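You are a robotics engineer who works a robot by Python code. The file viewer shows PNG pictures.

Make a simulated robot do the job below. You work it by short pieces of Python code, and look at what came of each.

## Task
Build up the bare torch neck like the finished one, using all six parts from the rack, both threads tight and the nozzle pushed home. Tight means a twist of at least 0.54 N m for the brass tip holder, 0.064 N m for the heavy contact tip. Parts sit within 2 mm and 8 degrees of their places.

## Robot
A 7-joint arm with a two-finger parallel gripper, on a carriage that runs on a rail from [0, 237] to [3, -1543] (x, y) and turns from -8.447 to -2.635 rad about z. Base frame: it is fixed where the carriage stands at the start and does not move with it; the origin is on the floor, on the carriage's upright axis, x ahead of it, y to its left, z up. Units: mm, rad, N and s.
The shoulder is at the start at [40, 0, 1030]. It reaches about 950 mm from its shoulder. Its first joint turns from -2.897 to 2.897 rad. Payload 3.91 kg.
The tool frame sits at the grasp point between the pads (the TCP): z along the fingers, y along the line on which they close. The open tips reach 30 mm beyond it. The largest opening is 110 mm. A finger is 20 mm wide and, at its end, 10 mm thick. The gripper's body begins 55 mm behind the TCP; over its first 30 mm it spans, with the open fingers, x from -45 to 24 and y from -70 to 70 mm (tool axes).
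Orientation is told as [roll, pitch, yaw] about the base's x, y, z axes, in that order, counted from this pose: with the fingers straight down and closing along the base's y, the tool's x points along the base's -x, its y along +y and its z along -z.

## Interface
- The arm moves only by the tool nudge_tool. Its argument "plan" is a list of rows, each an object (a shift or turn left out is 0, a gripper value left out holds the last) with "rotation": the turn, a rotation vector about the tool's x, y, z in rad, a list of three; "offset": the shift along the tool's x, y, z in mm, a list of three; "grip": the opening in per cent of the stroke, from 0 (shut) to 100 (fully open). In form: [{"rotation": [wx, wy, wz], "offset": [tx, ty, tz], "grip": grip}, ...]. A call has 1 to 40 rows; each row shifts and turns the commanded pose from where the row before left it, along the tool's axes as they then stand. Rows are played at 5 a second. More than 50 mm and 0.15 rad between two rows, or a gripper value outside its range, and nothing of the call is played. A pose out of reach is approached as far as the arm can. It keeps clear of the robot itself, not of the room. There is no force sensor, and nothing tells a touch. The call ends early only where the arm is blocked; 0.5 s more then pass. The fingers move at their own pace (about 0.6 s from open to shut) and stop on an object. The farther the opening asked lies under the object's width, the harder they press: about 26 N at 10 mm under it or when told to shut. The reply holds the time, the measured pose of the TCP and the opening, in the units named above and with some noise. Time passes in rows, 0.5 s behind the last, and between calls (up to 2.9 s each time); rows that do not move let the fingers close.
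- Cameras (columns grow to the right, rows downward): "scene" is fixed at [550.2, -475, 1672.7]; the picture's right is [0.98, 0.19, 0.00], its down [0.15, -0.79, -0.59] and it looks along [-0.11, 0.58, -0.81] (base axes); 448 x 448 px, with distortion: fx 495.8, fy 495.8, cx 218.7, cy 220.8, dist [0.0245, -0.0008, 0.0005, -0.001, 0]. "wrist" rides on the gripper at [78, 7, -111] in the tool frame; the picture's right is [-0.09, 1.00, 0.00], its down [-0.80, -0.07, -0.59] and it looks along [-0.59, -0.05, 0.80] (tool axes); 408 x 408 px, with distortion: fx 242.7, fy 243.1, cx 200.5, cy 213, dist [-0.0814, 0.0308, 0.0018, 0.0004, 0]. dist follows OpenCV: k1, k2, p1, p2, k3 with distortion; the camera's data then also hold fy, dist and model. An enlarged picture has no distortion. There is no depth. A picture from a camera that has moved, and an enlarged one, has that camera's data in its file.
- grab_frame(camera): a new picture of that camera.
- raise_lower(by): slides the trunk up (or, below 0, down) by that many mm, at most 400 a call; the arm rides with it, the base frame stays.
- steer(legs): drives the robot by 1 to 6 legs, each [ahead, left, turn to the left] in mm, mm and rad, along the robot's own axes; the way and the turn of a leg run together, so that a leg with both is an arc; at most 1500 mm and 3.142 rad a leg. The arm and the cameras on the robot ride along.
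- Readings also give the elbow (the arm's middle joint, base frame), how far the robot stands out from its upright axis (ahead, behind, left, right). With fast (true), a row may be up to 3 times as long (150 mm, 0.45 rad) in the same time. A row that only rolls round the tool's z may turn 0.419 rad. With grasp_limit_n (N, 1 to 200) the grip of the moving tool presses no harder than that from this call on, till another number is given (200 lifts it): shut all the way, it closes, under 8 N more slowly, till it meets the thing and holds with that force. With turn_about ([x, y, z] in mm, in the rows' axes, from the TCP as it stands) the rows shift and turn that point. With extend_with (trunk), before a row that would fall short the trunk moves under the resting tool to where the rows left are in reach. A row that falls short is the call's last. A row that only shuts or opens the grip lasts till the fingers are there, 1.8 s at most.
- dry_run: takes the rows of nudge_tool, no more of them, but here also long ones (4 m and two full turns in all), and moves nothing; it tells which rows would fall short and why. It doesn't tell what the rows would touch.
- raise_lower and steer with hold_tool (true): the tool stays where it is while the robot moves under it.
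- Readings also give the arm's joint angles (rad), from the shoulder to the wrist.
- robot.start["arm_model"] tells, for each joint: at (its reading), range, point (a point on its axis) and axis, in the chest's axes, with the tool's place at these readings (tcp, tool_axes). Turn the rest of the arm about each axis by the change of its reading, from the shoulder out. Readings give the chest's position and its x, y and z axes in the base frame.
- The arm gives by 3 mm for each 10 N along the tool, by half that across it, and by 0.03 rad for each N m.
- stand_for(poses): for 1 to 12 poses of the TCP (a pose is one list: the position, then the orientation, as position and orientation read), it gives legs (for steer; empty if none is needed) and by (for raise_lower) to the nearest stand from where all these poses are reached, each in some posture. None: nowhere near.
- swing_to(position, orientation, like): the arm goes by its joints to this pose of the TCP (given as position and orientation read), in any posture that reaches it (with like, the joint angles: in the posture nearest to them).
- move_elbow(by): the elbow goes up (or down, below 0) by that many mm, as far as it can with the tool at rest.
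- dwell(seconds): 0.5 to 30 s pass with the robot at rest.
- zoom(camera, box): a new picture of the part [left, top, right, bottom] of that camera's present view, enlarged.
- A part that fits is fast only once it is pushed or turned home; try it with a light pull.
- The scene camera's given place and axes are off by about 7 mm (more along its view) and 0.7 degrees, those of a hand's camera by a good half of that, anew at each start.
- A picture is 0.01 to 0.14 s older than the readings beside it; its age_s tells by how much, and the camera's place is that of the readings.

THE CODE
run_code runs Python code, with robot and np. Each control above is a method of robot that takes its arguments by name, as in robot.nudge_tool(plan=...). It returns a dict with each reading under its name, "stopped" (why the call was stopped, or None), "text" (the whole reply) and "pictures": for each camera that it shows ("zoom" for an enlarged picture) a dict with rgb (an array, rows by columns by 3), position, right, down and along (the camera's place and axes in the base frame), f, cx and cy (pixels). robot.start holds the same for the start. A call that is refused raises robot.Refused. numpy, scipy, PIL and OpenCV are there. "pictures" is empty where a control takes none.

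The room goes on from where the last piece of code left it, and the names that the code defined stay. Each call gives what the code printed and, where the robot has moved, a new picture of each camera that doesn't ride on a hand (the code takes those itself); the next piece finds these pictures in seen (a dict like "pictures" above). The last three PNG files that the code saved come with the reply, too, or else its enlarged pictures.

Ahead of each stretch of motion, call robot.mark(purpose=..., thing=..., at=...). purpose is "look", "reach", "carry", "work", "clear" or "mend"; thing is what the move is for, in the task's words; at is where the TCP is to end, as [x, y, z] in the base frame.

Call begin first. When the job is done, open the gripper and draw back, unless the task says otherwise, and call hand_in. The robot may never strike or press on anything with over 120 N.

Request:
begin()

```text
The code runs in /workdir/runs/start0.
t: 0.0
position: [425.8, 177.2, 1222.5]
orientation: [-0.001, 0.0, 0.0]
width: 110.1
joint angles: [-0.552, 0.066, -0.127, 1.552, 0.009, 1.524, 0.424]
elbow: [95.9, 30.2, 1410.5]
trunk travel left (down, up): [-475.0, 115.0]
robot x, y, heading: [-2.2, 1.7, -0.001]
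stands out: [477.0, 209.0, 447.0, 1754.0]
chest position: [-0.0, -0.5, 1029.9]
chest axes: [[1.0, 0.0, 0.0], [0.0, 1.0, 0.0], [0.0, 0.0, 1.0]]
at 0 s; pictures: scene
```

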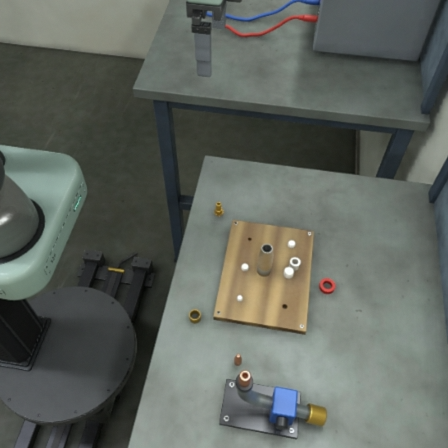

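```python
import pprint
s=robot.start
for k,v in s.items():
    if k!='pictures': print(k, v)
print({k:v for k,v in s['pictures']['scene'].items() if k!='rgb'})
from PIL import Image
def save(p,name,scale=1):
    im=Image.fromarray(p['rgb'] if isinstance(p,dict) else p)
    if scale!=1: im=im.resize((int(im.width*scale),int(im.height*scale)),Image.LANCZOS)
    im.save(name)
z1=robot.zoom(camera='scene',box=[180,190,350,360])
print(z1['text'])
print({k:v for k,v in z1['pictures']['zoom'].items() if k!='rgb'}, z1['pictures']['zoom']['rgb'].shape)
save(z1['pictures']['zoom'],'a.png',2)
z2=robot.zoom(camera='scene',box=[205,318,335,448])
save(z2['pictures']['zoom'],'b.png',2)
w=robot.grab_frame(camera='wrist')
save(w['pictures']['wrist'],'c.png',2)
print(w['text'])
```

```text
stopped None
text t: 0.0
position: [425.8, 177.2, 1222.5]
orientation: [-0.001, 0.0, 0.0]
width: 110.1
joint angles: [-0.552, 0.066, -0.127, 1.552, 0.009, 1.524, 0.424]
elbow: [95.9, 30.2, 1410.5]
trunk travel left (down, up): [-475.0, 115.0]
robot x, y, heading: [-2.2, 1.7, -0.001]
stands out: [477.0, 209.0, 447.0, 1754.0]
chest position: [-0.0, -0.5, 1029.9]
chest axes: [[1.0, 0.0, 0.0], [0.0, 1.0, 0.0], [0.0, 0.0, 1.0]]
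t 0.0
position [425.8, 177.2, 1222.5]
orientation [-0.001, 0.0, 0.0]
width 110.1
joint angles [-0.552, 0.066, -0.127, 1.552, 0.009, 1.524, 0.424]
elbow [95.9, 30.2, 1410.5]
trunk travel left (down, up) [-475.0, 115.0]
robot x, y, heading [-2.2, 1.7, -0.001]
stands out [477.0, 209.0, 447.0, 1754.0]
chest position [-0.0, -0.5, 1029.9]
chest axes [[1.0, 0.0, 0.0], [0.0, 1.0, 0.0], [0.0, 0.0, 1.0]]
arm_model {'at': [-0.55083, 0.0665, -0.12671, 1.5516, 0.00838, 1.52402, 0.42394], 'range': [[-2.86234, 2.86234], [-1.46608, 2.05949], [-2.56563, 2.56563], [0.03491, 2.56563], [-2.86234, 2.86234], [-2.00713, 2.00713], [-3.00197, 3.00197]], 'point': [[40.0, 0.0, -160.0], [40.0, 0.0, 0.0], [46.5, 4.0, 113.7], [95.9, 28.7, 376.7], [202.3, 77.1, 409.0], [425.1, 177.7, 397.6], [425.1, 177.7, 327.6]], 'axis': [[0.0, 0.0, -1.0], [-0.5234, 0.8521, 0.0], [0.0566, 0.0348, 0.9978], [-0.4117, 0.9113, -0.0084], [0.9105, 0.4109, -0.0468], [-0.4114, 0.9115, 0.0], [0.0, 0.0, -1.0]], 'slides': [False, False, False, False, False, False, False], 'tcp': [425.1, 177.7, 192.6], 'tool_axes': [[-1.0, -0.0001, 0.0], [-0.0001, 1.0, 0.0], [0.0, 0.0, -1.0]]}
{'position': array([ 550.2, -475. , 1672.7]), 'right': array([0.9827, 0.1854, 0.    ]), 'down': array([ 0.1497, -0.7934, -0.59  ]), 'along': array([-0.1094,  0.5797, -0.8074]), 'f': 495.8, 'cx': 218.7, 'cy': 220.8, 'fy': 495.8, 'dist': array([ 0.0245, -0.0008,  0.0005, -0.001 ,  0.    ]), 'model': 'radial', 'age_s': 0.091}
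2.64 times; it has an f, cx and cy of its own
{'position': array([ 550.2, -475. , 1672.7]), 'right': array([0.9827, 0.1854, 0.    ]), 'down': array([ 0.1497, -0.7934, -0.59  ]), 'along': array([-0.1094,  0.5797, -0.8074]), 'f': 1307.8, 'cx': 101.9, 'cy': 81.4, 'age_s': 0.091} (448, 448, 3)
taken
at 0 s; pictures: a.png, b.png, c.png
```

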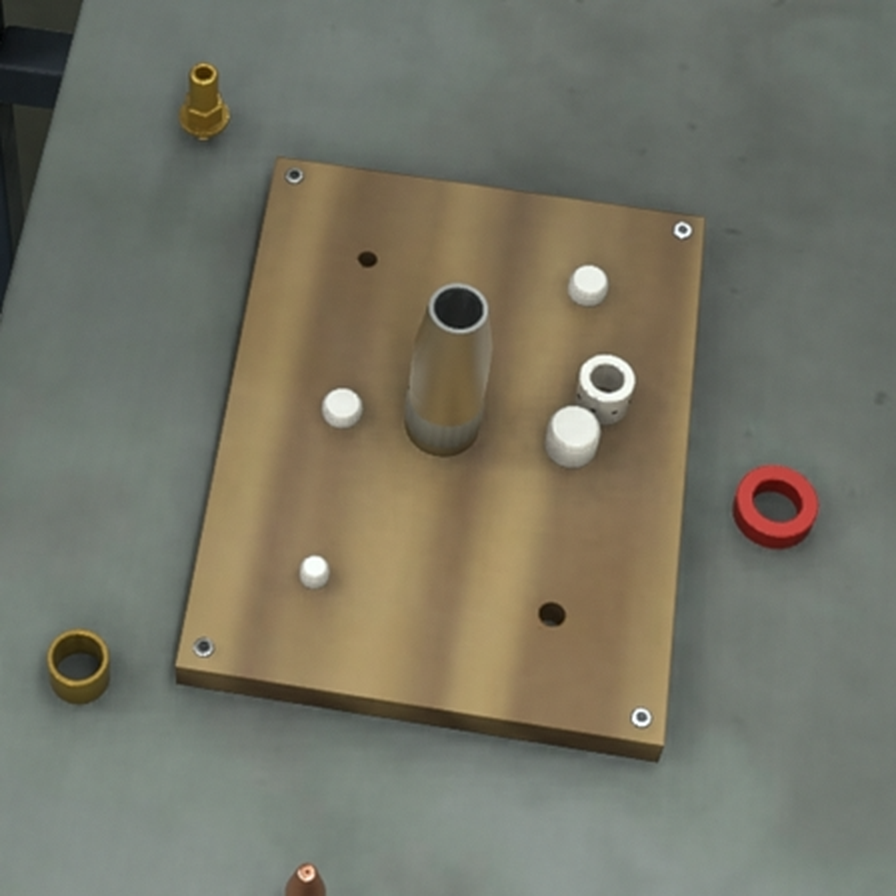

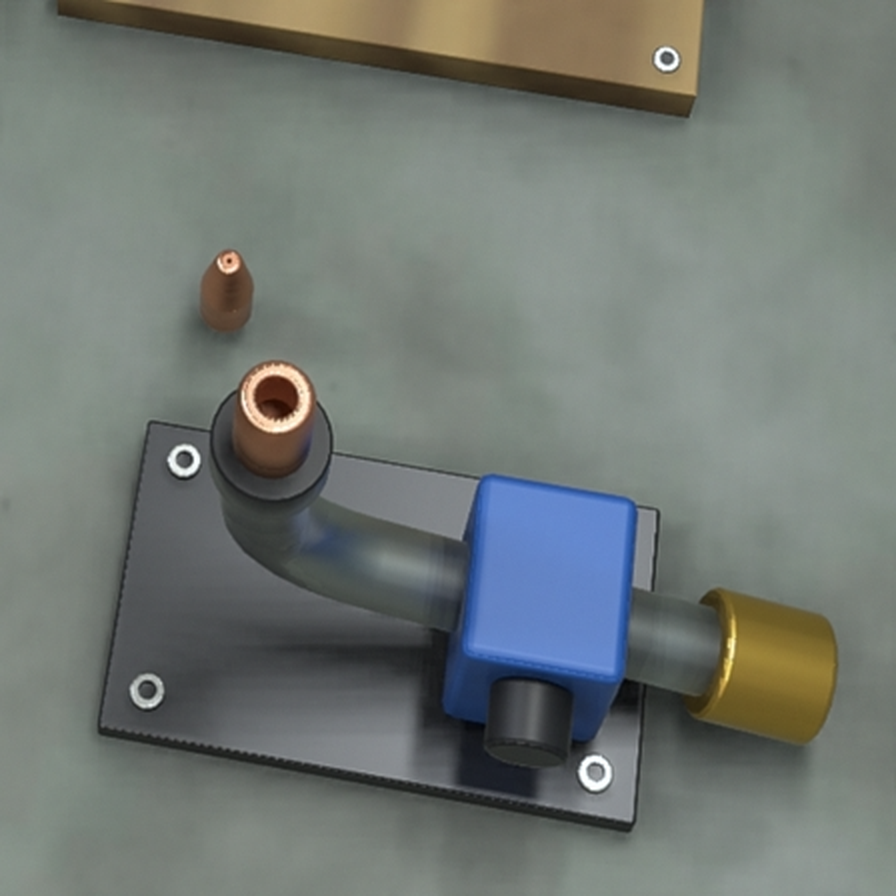

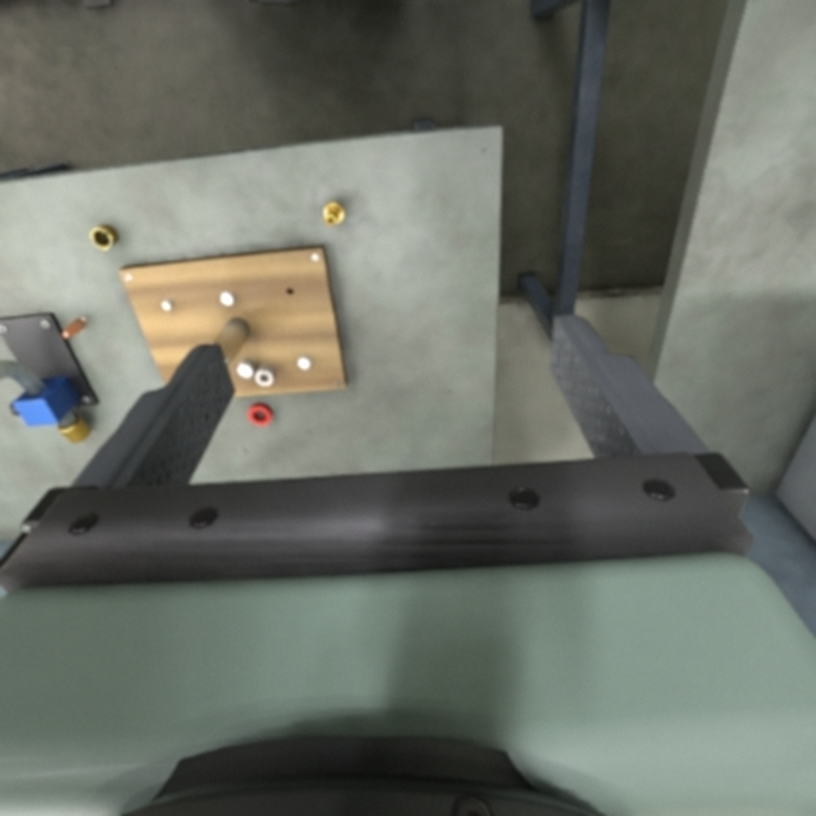

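```python
print({k:v for k,v in w['pictures']['wrist'].items() if k!='rgb'})
W0=w['pictures']['wrist']; S0=robot.start['pictures']['scene']
zz=robot.zoom(camera='wrist',box=[0,80,200,280]); save(zz['pictures']['zoom'],'a.png',2); WZ0=zz['pictures']['zoom']
zz=robot.zoom(camera='scene',box=[0,0,448,448]); save(zz['pictures']['zoom'],'b.png',2)
def mosaic(ps,name,cols=3,scale=1):
    ims=[p['rgb'] if isinstance(p,dict) else p for p in ps]
    h=max(i.shape[0] for i in ims); w_=max(i.shape[1] for i in ims)
    rows=(len(ims)+cols-1)//cols
    M=np.zeros((rows*h,cols*w_,3),np.uint8)
    for k,i in enumerate(ims):
        M[(k//cols)*h:(k//cols)*h+i.shape[0],(k%cols)*w_:(k%cols)*w_+i.shape[1]]=i
    save(M,name,scale)
def zm(cam,c,half):
    return robot.zoom(camera=cam,box=[c[0]-half,c[1]-half,c[0]+half,c[1]+half])['pictures']['zoom']
SZ={}
for n,c in dict(holder=(219,209),sleeve=(195,316),tip=(238,359),red=(328,286),diff=(294,264),nozzle=(266,260)).items():
    SZ[n]=zm('scene',c,20)
mosaic(list(SZ.values()),'c.png')
```

```text
{'position': array([ 345.4,  184.3, 1334.3]), 'right': array([0.0895, 0.996 , 0.0014]), 'down': array([ 0.8004, -0.0728,  0.595 ]), 'along': array([ 0.5928, -0.0522, -0.8037]), 'f': 242.7, 'cx': 200.5, 'cy': 213.0, 'fy': 243.1, 'dist': array([-0.0814,  0.0308,  0.0018,  0.0004,  0.    ]), 'model': 'radial', 'age_s': 0.09}
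at 0 s; pictures: a.png, b.png, c.png
```

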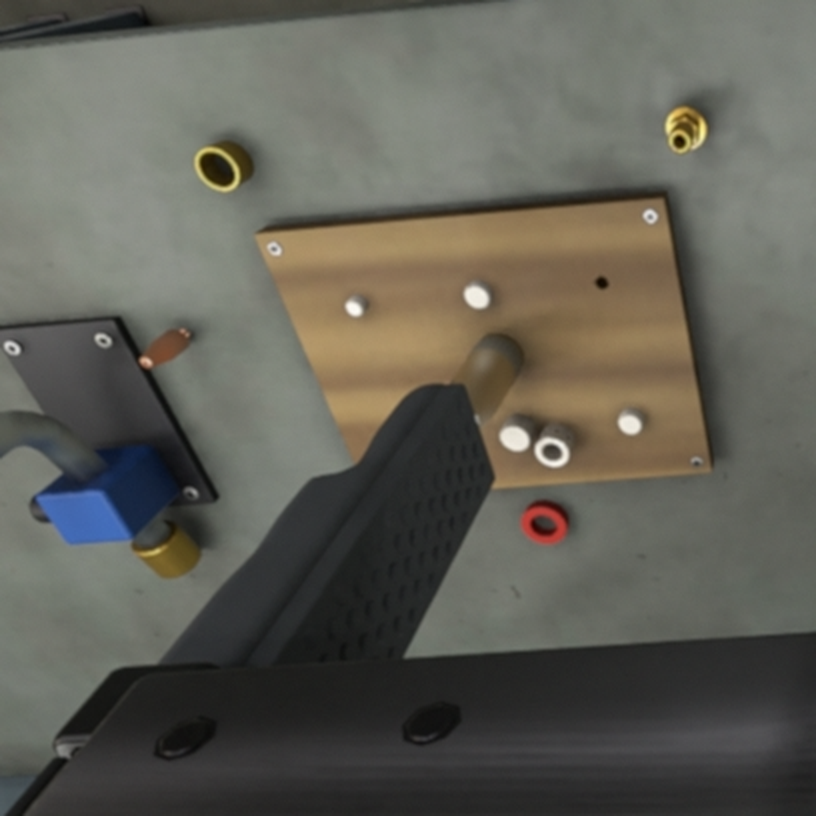

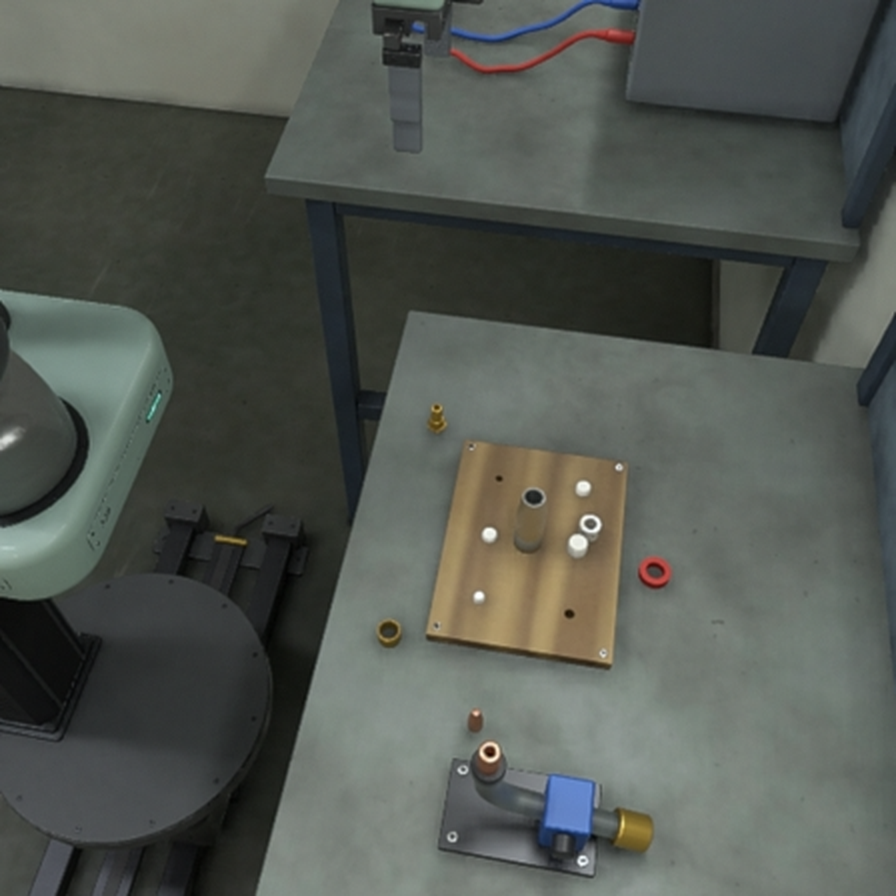

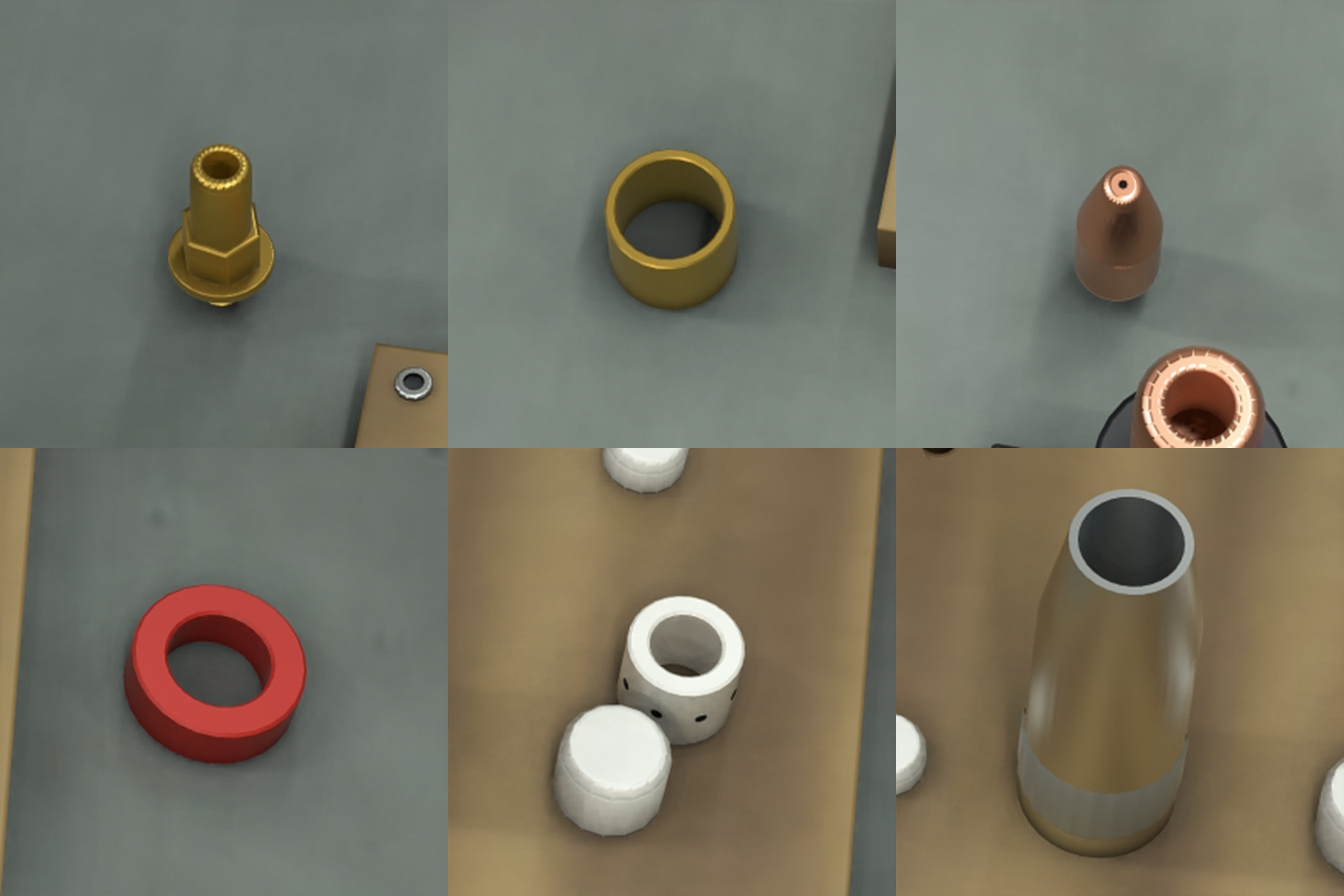

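```python
import cv2
from scipy.spatial.transform import Rotation as Rot
from scipy.optimize import least_squares
np.set_printoptions(precision=3,suppress=True,linewidth=160)
def camR(p): return np.array([p['right'],p['down'],p['along']]).T
def Kof(p): return np.array([[p['f'],0,p['cx']],[0,p.get('fy',p['f']),p['cy']],[0,0,1.]])
def nrm(p,uv):
    d=np.array(p['dist'],float) if 'dist' in p else np.zeros(5)
    x=cv2.undistortPoints(np.array(uv,float).reshape(-1,1,2),Kof(p),d).reshape(-1,2)
    return x
def ray(p,uv):
    x=nrm(p,uv)[0]; d=camR(p)@np.array([x[0],x[1],1]); return np.array(p['position'],float),d/np.linalg.norm(d)
def tri(obs):
    A=np.zeros((3,3));b=np.zeros(3);rs=[ray(p,uv) for p,uv in obs]
    for o,d in rs:
        M=np.eye(3)-np.outer(d,d);A+=M;b+=M@o
    X=np.linalg.solve(A,b)
    return X,[round(float(np.linalg.norm(np.cross(X-o,d))),2) for o,d in rs]
def atz(p,uv,z):
    o,d=ray(p,uv); return o+d*(z-o[2])/d[2]
Z1=z1['pictures']['zoom'];Z2=z2['pictures']['zoom']
h2=lambda u,v:((u+.5)/2-.5,(v+.5)/2-.5)
pts=dict(sNW=((294,176),(650,216)),sNE=((682,230),(696,462)),sSW=((203,647),(274,248)),hole=((367,259),(601,283)),holder=((204,73),(680,141)),sleeve=((79,655),(219,168)),red=((776,501),(544,524)),diff=((606,378),(552,452)),peg1=((314,570),(354,308)))
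for n,(a,b) in pts.items():
    print(n,*tri([(Z1,h2(*a)),(WZ0,h2(*b))]))
print('tip',*tri([(Z2,h2(229,261)),(WZ0,h2(146,362))]))
print('plate',*tri([(Z2,h2(184,460)),(WZ0,h2(103,340))]))
print('plate2',*tri([(Z2,h2(146,691)),(WZ0,h2(12,347))]))
for uv in [(0,448),(224,448),(448,448)]: print(atz(S0,uv,850))
```

```text
sNW [476.881  92.667 882.506] [0.23, 0.23]
sNE [618.119  92.786 881.953] [3.7, 3.7]
sSW [478.226 -97.717 873.664] [0.33, 0.33]
hole [508.484  61.666 880.635] [0.93, 0.93]
holder [438.968 116.392 906.296] [0.49, 0.49]
sleeve [ 438.76  -107.672  872.956] [0.34, 0.34]
red [659.662  -8.318 871.785] [4.11, 4.11]
diff [596.753  17.552 893.716] [2.79, 2.79]
peg1 [509.949 -66.36  880.413] [0.74, 0.74]
tip [ 524.433 -175.878  893.542] [1.52, 1.52]
plate [ 521.141 -214.886  865.824] [1.39, 1.39]
plate2 [ 521.382 -267.477  863.999] [1.52, 1.52]
[ 190.429 -368.315  850.   ]
[ 526.855 -306.672  850.   ]
[ 863.254 -241.791  850.   ]
at 0 s; pictures: none, as the robot has not moved
```

```python
for i in range(4):
    g=robot.grab_frame(camera='wrist'); p=g['pictures']['wrist']
    print(p['position'],p['right'],p['along'],list(g.keys()))
for i in range(4):
    r=robot.dwell(seconds=0.5); print(r['t'],r['position'],r['orientation'],r['width'],r['joint angles'],r['robot x, y, heading'],r['chest position'])
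print(r['text'])
print(robot.stand_for(poses=[[660,-8,890,0,0,0],[440,116,900,0,0,0],[540,-250,1000,0,0,0],[540,-250,1100,0,0,0],[440,-108,890,0,0,0]])['text'])
```

```text
[ 345.4  184.3 1334.3] [0.089 0.996 0.001] [ 0.593 -0.052 -0.804] ['stopped', 'text', 'taken', 'pictures']
[ 345.4  184.3 1334.3] [0.089 0.996 0.001] [ 0.593 -0.052 -0.804] ['stopped', 'text', 'taken', 'pictures']
[ 345.4  184.3 1334.3] [0.089 0.996 0.001] [ 0.593 -0.052 -0.804] ['stopped', 'text', 'taken', 'pictures']
[ 345.4  184.3 1334.3] [0.089 0.996 0.001] [ 0.593 -0.052 -0.804] ['stopped', 'text', 'taken', 'pictures']
0.5 [425.8, 177.2, 1222.4] [-0.001, 0.0, 0.0] 110.1 [-0.552, 0.066, -0.127, 1.552, 0.009, 1.524, 0.424] [-2.2, 1.7, -0.001] [-0.0, -0.5, 1029.9]
1.0 [425.8, 177.2, 1222.5] [-0.001, 0.0, 0.0] 110.1 [-0.552, 0.066, -0.127, 1.552, 0.009, 1.524, 0.424] [-2.2, 1.7, -0.001] [-0.0, -0.5, 1029.9]
1.5 [425.8, 177.2, 1222.5] [-0.001, 0.0, 0.0] 110.1 [-0.552, 0.066, -0.127, 1.552, 0.009, 1.524, 0.424] [-2.2, 1.7, -0.001] [-0.0, -0.5, 1029.9]
2.0 [425.8, 177.2, 1222.5] [-0.001, 0.0, 0.0] 110.1 [-0.552, 0.066, -0.127, 1.552, 0.009, 1.524, 0.424] [-2.2, 1.7, -0.001] [-0.0, -0.5, 1029.9]
t: 2.0
position: [425.8, 177.2, 1222.5]
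orientation: [-0.001, 0.0, 0.0]
width: 110.1
joint angles: [-0.552, 0.066, -0.127, 1.552, 0.009, 1.524, 0.424]
elbow: [95.9, 30.2, 1410.5]
trunk travel left (down, up): [-475.0, 115.0]
robot x, y, heading: [-2.2, 1.7, -0.001]
stands out: [477.0, 209.0, 447.0, 1754.0]
chest position: [-0.0, -0.5, 1029.9]
chest axes: [[1.0, 0.0, 0.0], [0.0, 1.0, 0.0], [0.0, 0.0, 1.0]]
legs: []
by: 100.0
at 2 s; pictures: scene
```

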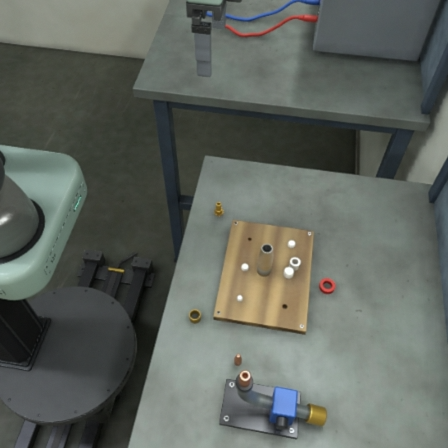

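```python
R0=np.diag([-1.,1,-1])
def Rof(o): return Rot.from_euler('xyz',o).as_matrix()@R0
def Oof(R): return Rot.from_matrix(R@R0.T).as_euler('xyz')
class St: pass
st=St(); st.r=r; st.p=np.array(r['position'],float); st.R=Rof(r['orientation']); st.grip=100.; st.log=[]
def rows_from(poses,p0=None,Rr=None):
    p=st.p.copy() if p0 is None else p0; R=st.R.copy() if Rr is None else Rr; rows=[]
    for q,Q,g in poses:
        row={'offset':[float(x) for x in R.T@(q-p)],'rotation':[float(x) for x in Rot.from_matrix(R.T@Q).as_rotvec()]}
        if g is not None: row['grip']=float(g)
        rows.append(row); p,R=q,Q
    return rows
from scipy.interpolate import PchipInterpolator, CubicSpline
def path(way,grip=None,vmax=45.,wmax=0.14,gfrac=(0,0.6),nmin=2,rad=40.,ramp=2.0):
    """way: list of (xyz, rpy); rounded corners, eased ends; returns poses"""
    P=[st.p]+[np.array(w_[0],float) for w_ in way]
    O=[Oof(st.R)]+[np.array(w_[1],float) for w_ in way]
    O[0][2]+=2*np.pi*np.round((st.yaw-O[0][2])/(2*np.pi))
    X=[np.r_[p,o] for p,o in zip(P,O)]
    def dist(a,b): return max(np.linalg.norm(a[:3]-b[:3])/vmax,np.linalg.norm(a[3:]-b[3:])/wmax,1e-9)
    D=[X[0]]
    for i in range(1,len(X)-1):
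        la=np.linalg.norm(X[i][:3]-X[i-1][:3]);lb=np.linalg.norm(X[i+1][:3]-X[i][:3])
        a=X[i]+(X[i-1]-X[i])*min(.5,rad/max(la,1e-6)); b=X[i]+(X[i+1]-X[i])*min(.5,rad/max(lb,1e-6))
        for t in np.linspace(0,1,15): D.append((1-t)**2*a+2*t*(1-t)*X[i]+t*t*b)
    D.append(X[-1]); D=np.array(D)
    s=np.r_[0,np.cumsum([dist(D[i],D[i+1]) for i in range(len(D)-1)])]
    L=s[-1]; n=max(nmin,int(np.ceil(L+ramp)))
    tt=(np.arange(n)+.5); v=np.minimum(1,np.minimum(tt,n-tt)/ramp); S=np.cumsum(v)/v.sum()*L
    out=[]
    for k,sv in enumerate(S):
        x=np.array([np.interp(sv,s,D[:,j]) for j in range(6)])
        g=None
        if grip is not None:
            f=np.clip(((k+1)/n-gfrac[0])/(gfrac[1]-gfrac[0]),0,1)
            g=grip if f>0 else None
        out.append((x[:3],Rof(x[3:]),g))
    st.pend_yaw=O[-1][2]
    return out
st.yaw=0.
def play(poses,**kw):
    rows=rows_from(poses)
    r=robot.nudge_tool(plan=rows,**kw)
    st.r=r; st.p=poses[-1][0].copy(); st.R=poses[-1][1].copy(); st.yaw=st.pend_yaw
    for q in poses:
        if q[2] is not None: st.grip=q[2]
    st.log.append((st.p.copy(),Oof(st.R),r))
    print('t',r['t'],'cmd',st.p.round(2),Oof(st.R).round(4),'| meas',r['position'],r['orientation'],'w',r['width'],'q',r['joint angles'],'chest',r['chest position'],'STOP' if r['stopped'] else '',r['stopped'] or '')
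    return r
ps=path([((540,-120,1170),(0,0,-0.5))],grip=42)
print(len(ps)); print(robot.dry_run(plan=rows_from(ps))['text'])
for tgt in [((660,-8,892),(0,0,0)),((440,116,900),(0,0,0)),((540,-250,1000),(0,0,0)),((540,-250,1100),(0,0,0)),((440,-108,892),(0,0,0))]:
    print(tgt,robot.dry_run(plan=rows_from([(np.array(tgt[0],float),Rof(tgt[1]),None)]))['text'])
```

```text
10
every row is in reach
((660, -8, 892), (0, 0, 0)) every row is in reach
((440, 116, 900), (0, 0, 0)) every row is in reach
((540, -250, 1000), (0, 0, 0)) every row is in reach
((540, -250, 1100), (0, 0, 0)) every row is in reach
((440, -108, 892), (0, 0, 0)) every row is in reach
at 2 s; pictures: scene
```

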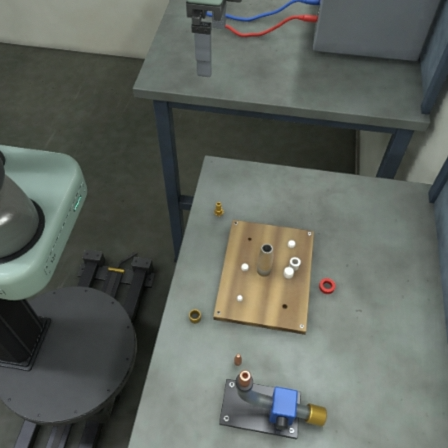

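```python
import time, pickle
def big(cam,box,Z=6.):
    """stitched pinhole picture of box at Z times"""
    N=408 if cam=='wrist' else 448
    t=N/Z; step=t*0.86
    xs=np.linspace(box[0],box[2]-t,max(1,int(np.ceil((box[2]-box[0]-t)/step))+1)); ys=np.linspace(box[1],box[3]-t,max(1,int(np.ceil((box[3]-box[1]-t)/step))+1))
    T=[robot.zoom(camera=cam,box=[float(x),float(y),float(x+t),float(y+t)])['pictures']['zoom'] for y in ys for x in xs]
    f=float(np.median([p['f'] for p in T]))
    x0=min(-p['cx']/p['f'] for p in T);x1=max((p['rgb'].shape[1]-1-p['cx'])/p['f'] for p in T)
    y0=min(-p['cy']/p['f'] for p in T);y1=max((p['rgb'].shape[0]-1-p['cy'])/p['f'] for p in T)
    Wd=int((x1-x0)*f)+1;H=int((y1-y0)*f)+1;cx=-x0*f;cy=-y0*f
    acc=np.zeros((H,Wd,3),np.float32);wt=np.zeros((H,Wd),np.float32)
    for p in T:
        s_=f/p['f'];M=np.array([[s_,0,cx-s_*p['cx']],[0,s_,cy-s_*p['cy']]])
        h,w_=p['rgb'].shape[:2]
        m=np.minimum.outer(np.minimum(np.arange(h),np.arange(h)[::-1]),np.minimum(np.arange(w_),np.arange(w_)[::-1])).astype(np.float32).clip(0,20)
        a=cv2.warpAffine(p['rgb'].astype(np.float32),M,(Wd,H),flags=cv2.INTER_CUBIC,borderMode=cv2.BORDER_REPLICATE);mm=cv2.warpAffine(m,M,(Wd,H))
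        acc+=a*mm[...,None];wt+=mm
    o={k:T[0][k] for k in ('position','right','down','along')}
    o.update(rgb=(acc/np.maximum(wt,1e-6)[...,None]).clip(0,255).round().astype(np.uint8),f=f,cx=cx,cy=cy,cam=cam,tcp=np.array(st.r['position'],float),ori=np.array(st.r['orientation'],float),width=st.r['width'],q=st.r['joint angles'])
    return o
t0=time.time()
V={}
V['w0']=big('wrist',[0,85,200,235]); print(time.time()-t0)
V['s0']=big('scene',[180,190,345,448]); print(time.time()-t0)
print(V['w0']['rgb'].shape,V['s0']['rgb'].shape,V['w0']['f'],V['s0']['f'])
save(V['w0'],'a.png');save(V['s0'],'b.png')
zz=robot.zoom(camera='wrist',box=[10,100,78,168])['pictures']['zoom']; print({k:repr(v) for k,v in zz.items() if k!='rgb'}, zz['right'].tolist(), zz['position'].tolist())
```

```text
7.553169012069702
15.45622992515564
(906, 1195, 3) (1543, 989, 3) 1366.6 2976.7
{'position': 'array([ 345.4,  184.3, 1334.3])', 'right': 'array([0.089, 0.996, 0.001])', 'down': 'array([ 0.8  , -0.073,  0.595])', 'along': 'array([ 0.593, -0.052, -0.804])', 'f': '1311.8', 'cx': '1085.8', 'cy': '651.1', 'age_s': '0.092'} [0.0895, 0.996, 0.0014] [345.4, 184.3, 1334.3]
at 2 s; pictures: a.png, b.png
```

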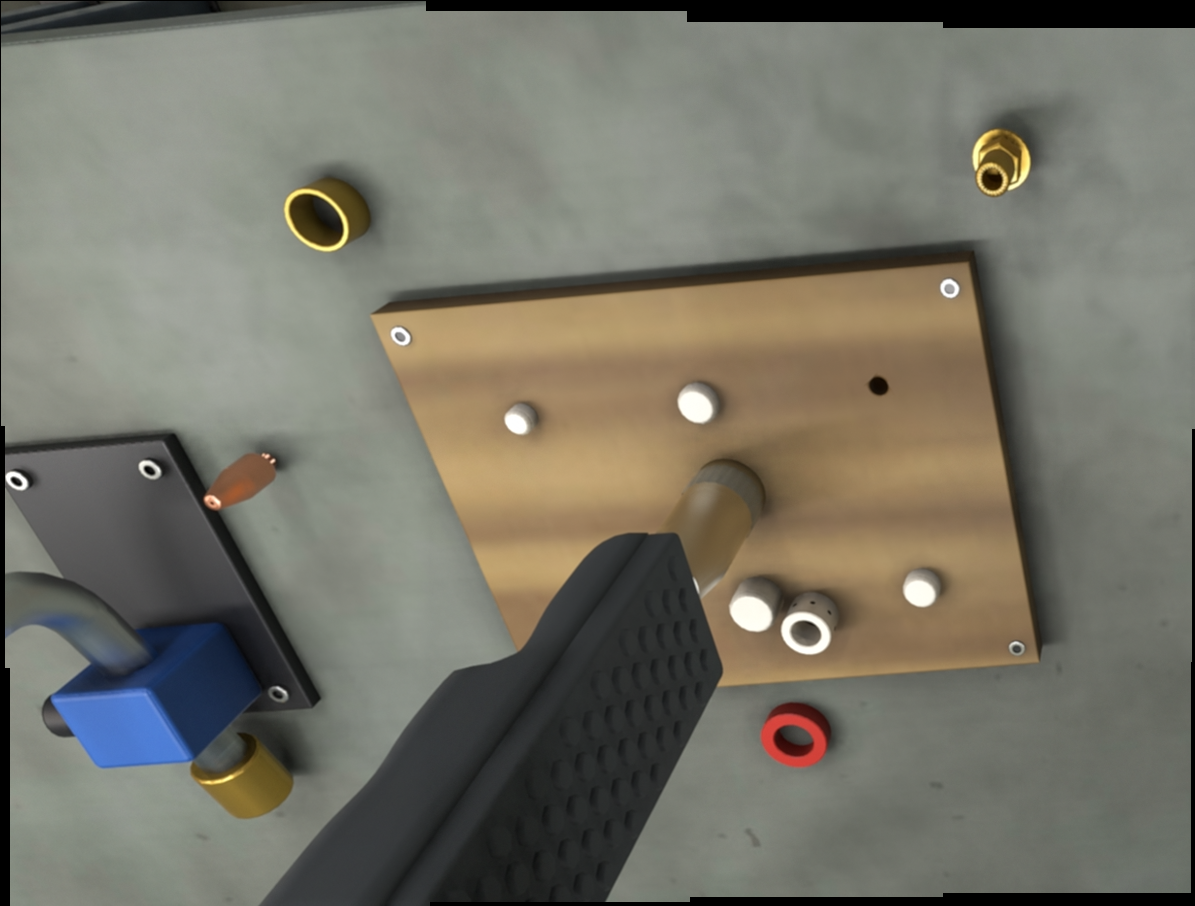

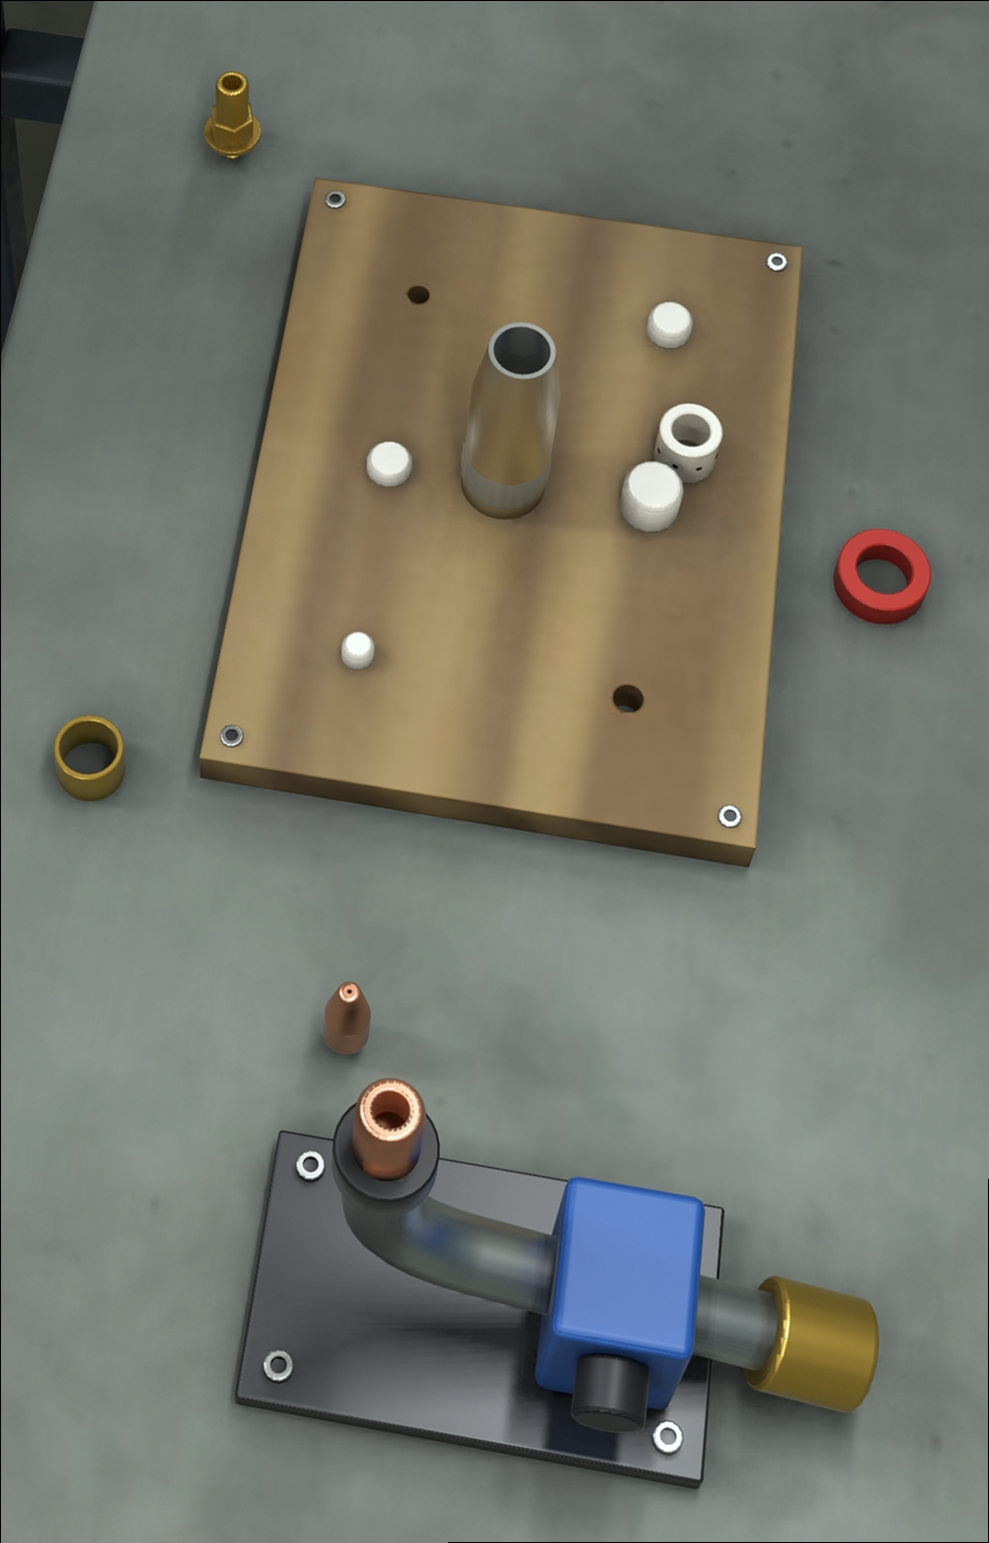

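```python
o,d=ray(V['s0'],(390,1110)); print('neck top if y=-241:',o+d*(-241-o[1])/d[1])
robot.mark(purpose='look',thing='finished torch neck',at=[540,-120,1170])
play(path([((540,-120,1170),(0,0,-0.5))],grip=42))
def wr(name=None,scale=2):
    p=robot.grab_frame(camera='wrist')['pictures']['wrist']
    if name: save(p,name,scale)
    return p
W1=wr('a.png')
```

```text
neck top if y=-241: [ 542.889 -241.     996.727]
t 4.5 cmd [ 540. -120. 1170.] [ 0.   0.  -0.5] | meas [540.1, -121.8, 1170.2] [0.002, 0.005, -0.494] w 46.4 q [-0.07, 0.335, -0.419, 1.374, 0.138, 1.464, 0.15] chest [-0.1, -0.5, 1029.9]
at 4 s; pictures: scene, a.png
```

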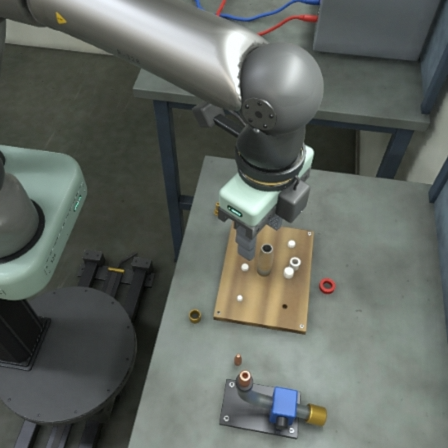

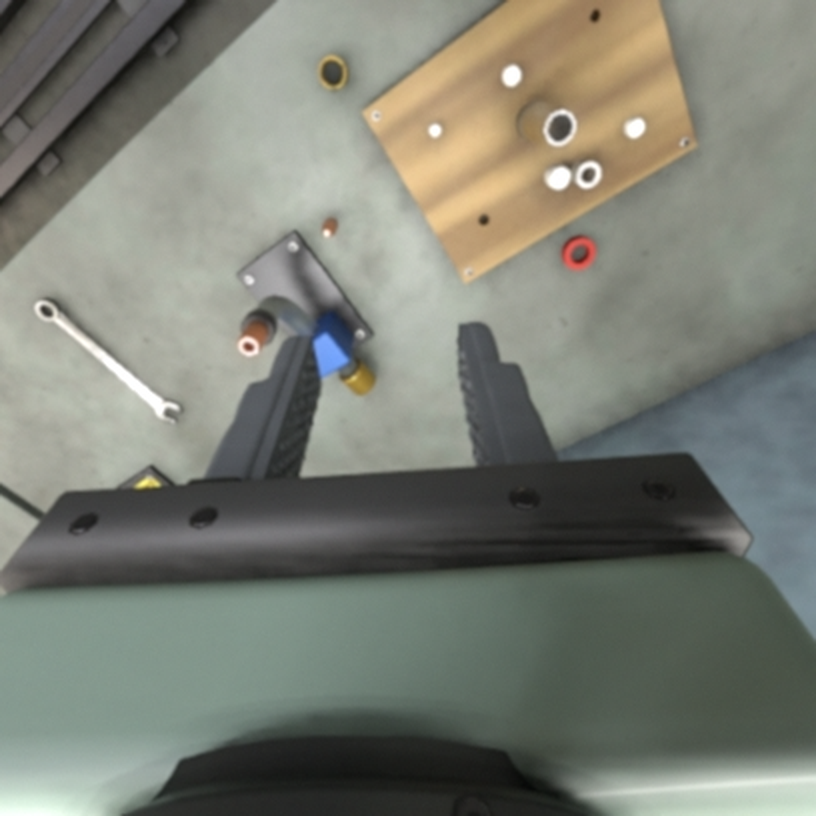

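```python
V['w1']=big('wrist',[0,0,360,260]); save(V['w1'],'a.png',0.75); print(V['w1']['rgb'].shape)
for n,uv in dict(ring=(46,311),open=(170,412),corner=(152,465),yel=(147,483),edge=(10,490)).items(): print(n,atz(W1,h2(*uv),863))
```

```text
(1534, 2121, 3)
ring [ 434.046 -451.858  863.   ]
open [ 579.553 -442.135  863.   ]
corner [ 617.878 -518.789  863.   ]
yel [ 633.208 -547.006  863.   ]
edge [ 544.565 -704.401  863.   ]
at 4 s; pictures: a.png
```

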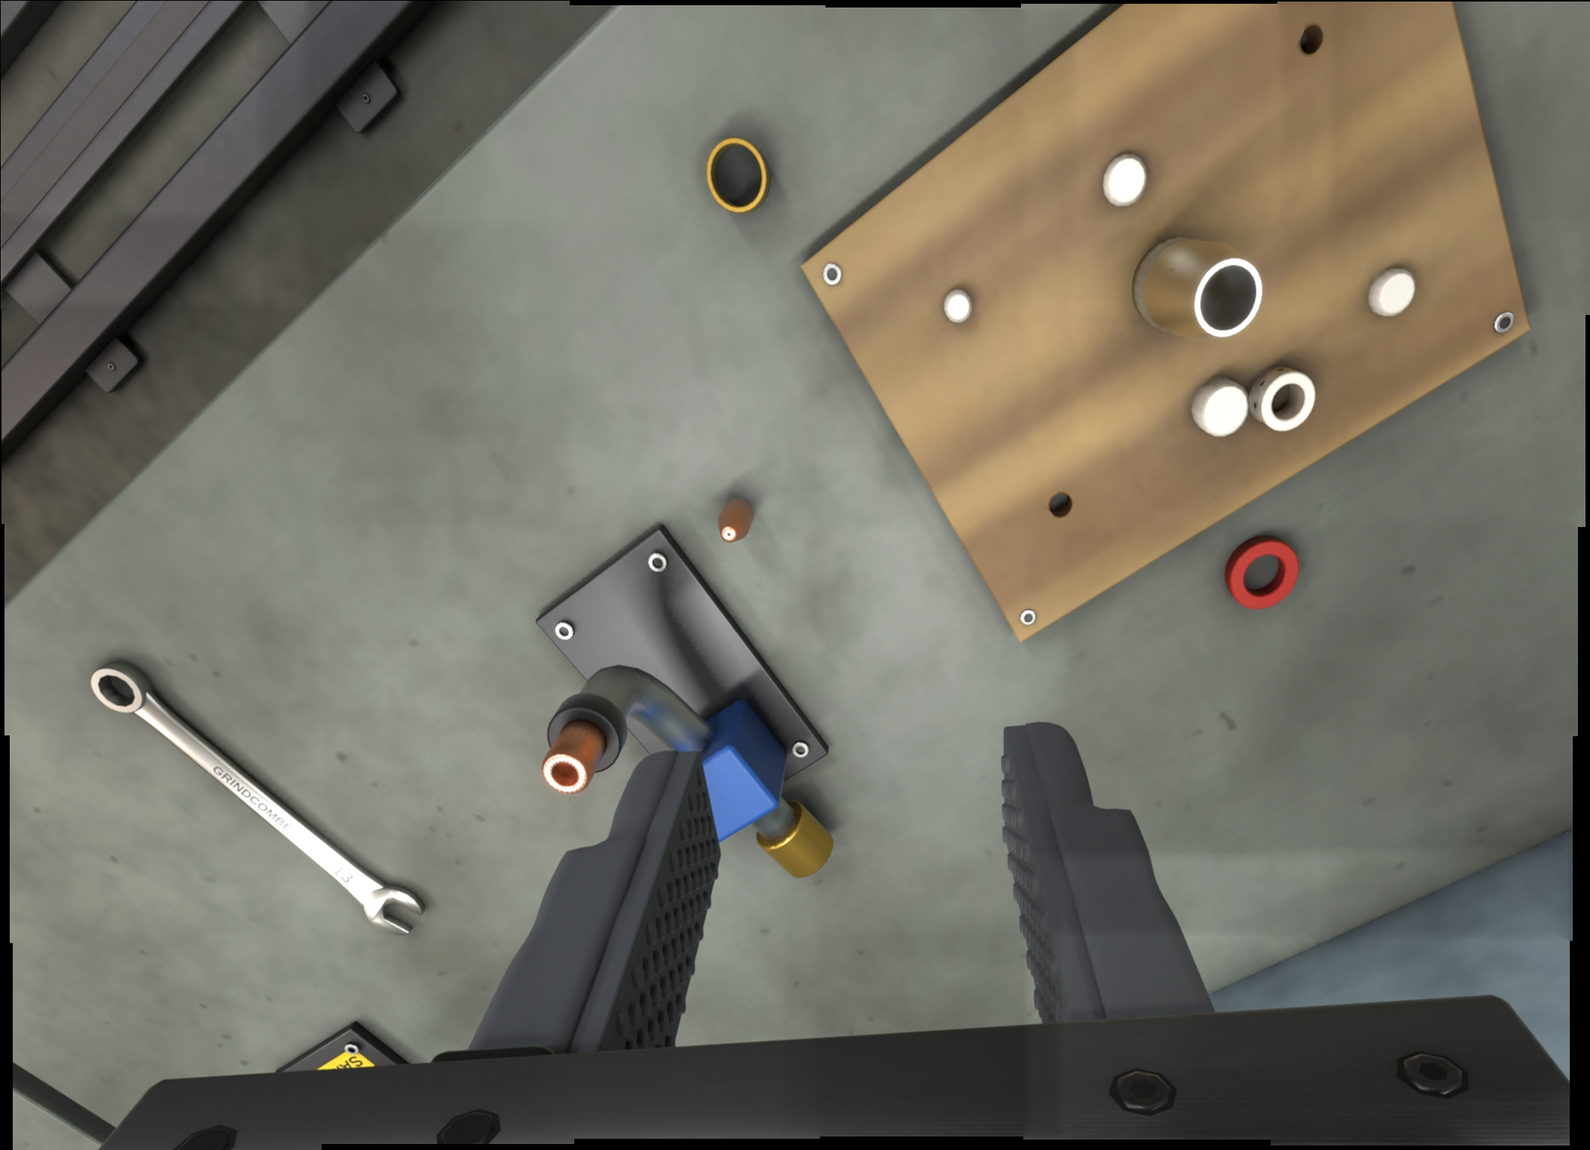

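```python
def tool_of(v): return v['tcp'],Rof(v['ori'])
for k in ('w0','w1'):
    t,R=tool_of(V[k]); print(R.T@(V[k]['position']-t),(R.T@camR(V[k])).T.round(4).tolist())
t,R=tool_of(V['w1']); CT0=R.T@(V['w1']['position']-t); CR0=R.T@camR(V['w1'])
def pix(P,p,o):
    R=Rof(o); c=(R@CR0).T@(np.array(P,float)-(np.array(p)+R@CT0)); return np.array([200.5+240*c[0]/c[2],213+240*c[1]/c[2]])
from scipy.optimize import minimize
p=np.array([600,-140,1160.])
Rc=Rof((0,0,-0.4))
def cost(o):
    c=np.linalg.norm(Rot.from_matrix(Rc.T@Rof(o)).as_rotvec())**2
    for P in [(651,-557,930),(651,-557,1085),(700,-557,1085),(700,-557,930),(625,-557,1000)]:
        u,v=pix(P,p,o); c+=0.01*(max(0,20-u)**2+max(0,v-228)**2+max(0,u-(135-(v-168)*0.5))**2)
    return c
res=minimize(cost,[-0.5,0,-0.5],method='Nelder-Mead'); print(res.x,res.fun**.5,[pix(P,p,res.x) for P in [(651,-557,930),(651,-557,1085)]])
olook=res.x
print(robot.dry_run(plan=rows_from(path([(p,olook)])))['text'])
```

```text
[  80.4      6.988 -111.807] [[-0.0895, 0.996, -0.0024], [-0.8004, -0.0733, -0.5949], [-0.5928, -0.0513, 0.8038]]
[  78.814    6.346 -110.395] [[-0.089, 0.996, -0.0016], [-0.7989, -0.0724, -0.597], [-0.5948, -0.0519, 0.8022]]
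[-0.433  0.001 -0.202] 0.47556603851189305 [array([ 86.395, 167.489]), array([ 19.908, 206.162])]
every row is in reach
at 4 s; pictures: scene
```

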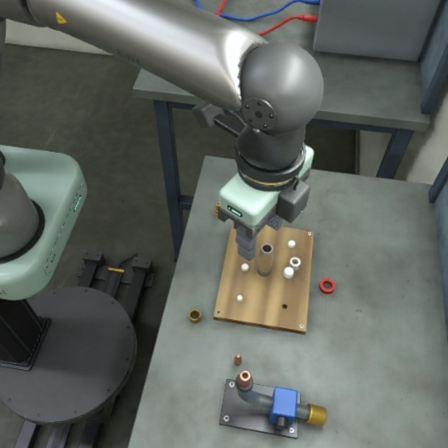

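```python
r=robot.dwell(seconds=0.5); print(r['position'],r['orientation'],r['joint angles']); print(wr()['position'],V['w1']['position'])
robot.mark(purpose='look',thing='finished torch neck',at=[600,-140,1160])
play(path([((600,-140,1160),(-0.47,0,-0.25))]))
W2=wr('a.png')
```

```text
[540.1, -121.5, 1170.3] [0.001, 0.004, -0.504] [-0.072, 0.335, -0.421, 1.374, 0.138, 1.464, 0.161]
[ 474.7  -77.3 1282.6] [ 474.1  -79.3 1281. ]
t 6.5 cmd [ 600. -140. 1160.] [-0.47  0.   -0.25] | meas [599.2, -139.5, 1159.5] [-0.466, -0.002, -0.25] w 46.4 q [-0.175, 0.552, -0.447, 1.147, -0.237, 1.506, 0.052] chest [-0.0, -0.6, 1029.9]
at 7 s; pictures: scene, a.png
```

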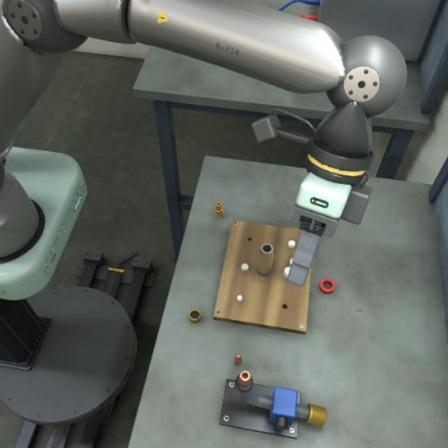

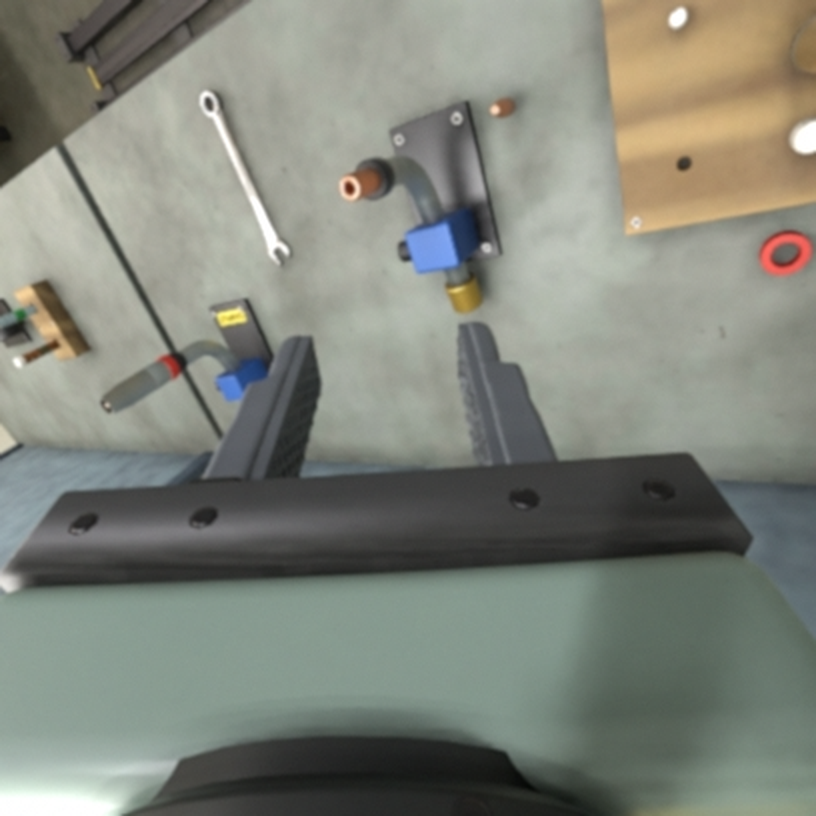

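```python
def rel(p,r):
    R=Rof(r['orientation']); return R.T@(p['position']-np.array(r['position'])), Rot.from_matrix(CR0.T@R.T@camR(p)).as_rotvec()*1000
print(W2['position'],rel(W2,st.r))
p=wr(); print(p['position'],rel(p,st.r))
for i in range(3):
    r=robot.dwell(seconds=0.5); st.r=r; p=wr(); print(r['t'],r['position'],r['orientation'],r['joint angles'],p['position'],rel(p,r))
V['w2']=big('wrist',[30,20,408,240]); 
save(V['w2'],'a.png',0.75)
F=big('wrist',[40,140,140,215]); save(F,'b.png',2)
```

```text
[ 537.   -66.7 1256.5] (array([  78.083,    5.614, -111.576]), array([ 6.166,  0.276, -4.101]))
[ 537.   -66.7 1256.5] (array([  78.083,    5.614, -111.576]), array([ 6.166,  0.276, -4.101]))
7.0 [599.0, -139.5, 1159.4] [-0.466, -0.002, -0.25] [-0.175, 0.552, -0.447, 1.148, -0.237, 1.506, 0.054] [ 536.8  -66.6 1256.4] (array([  78.108,    5.701, -111.619]), array([ 5.947,  0.131, -2.965]))
7.5 [598.9, -139.5, 1159.5] [-0.464, -0.002, -0.25] [-0.175, 0.55, -0.447, 1.148, -0.237, 1.506, 0.054] [ 536.7  -66.6 1256.4] (array([  78.108,    5.969, -111.518]), array([ 5.83 , -1.419, -3.94 ]))
8.0 [599.0, -139.5, 1159.5] [-0.464, -0.002, -0.25] [-0.175, 0.552, -0.447, 1.148, -0.237, 1.506, 0.054] [ 536.8  -66.6 1256.4] (array([  78.108,    5.969, -111.518]), array([ 5.826, -1.418, -3.996]))
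at 8 s; pictures: scene, a.png, b.png
```

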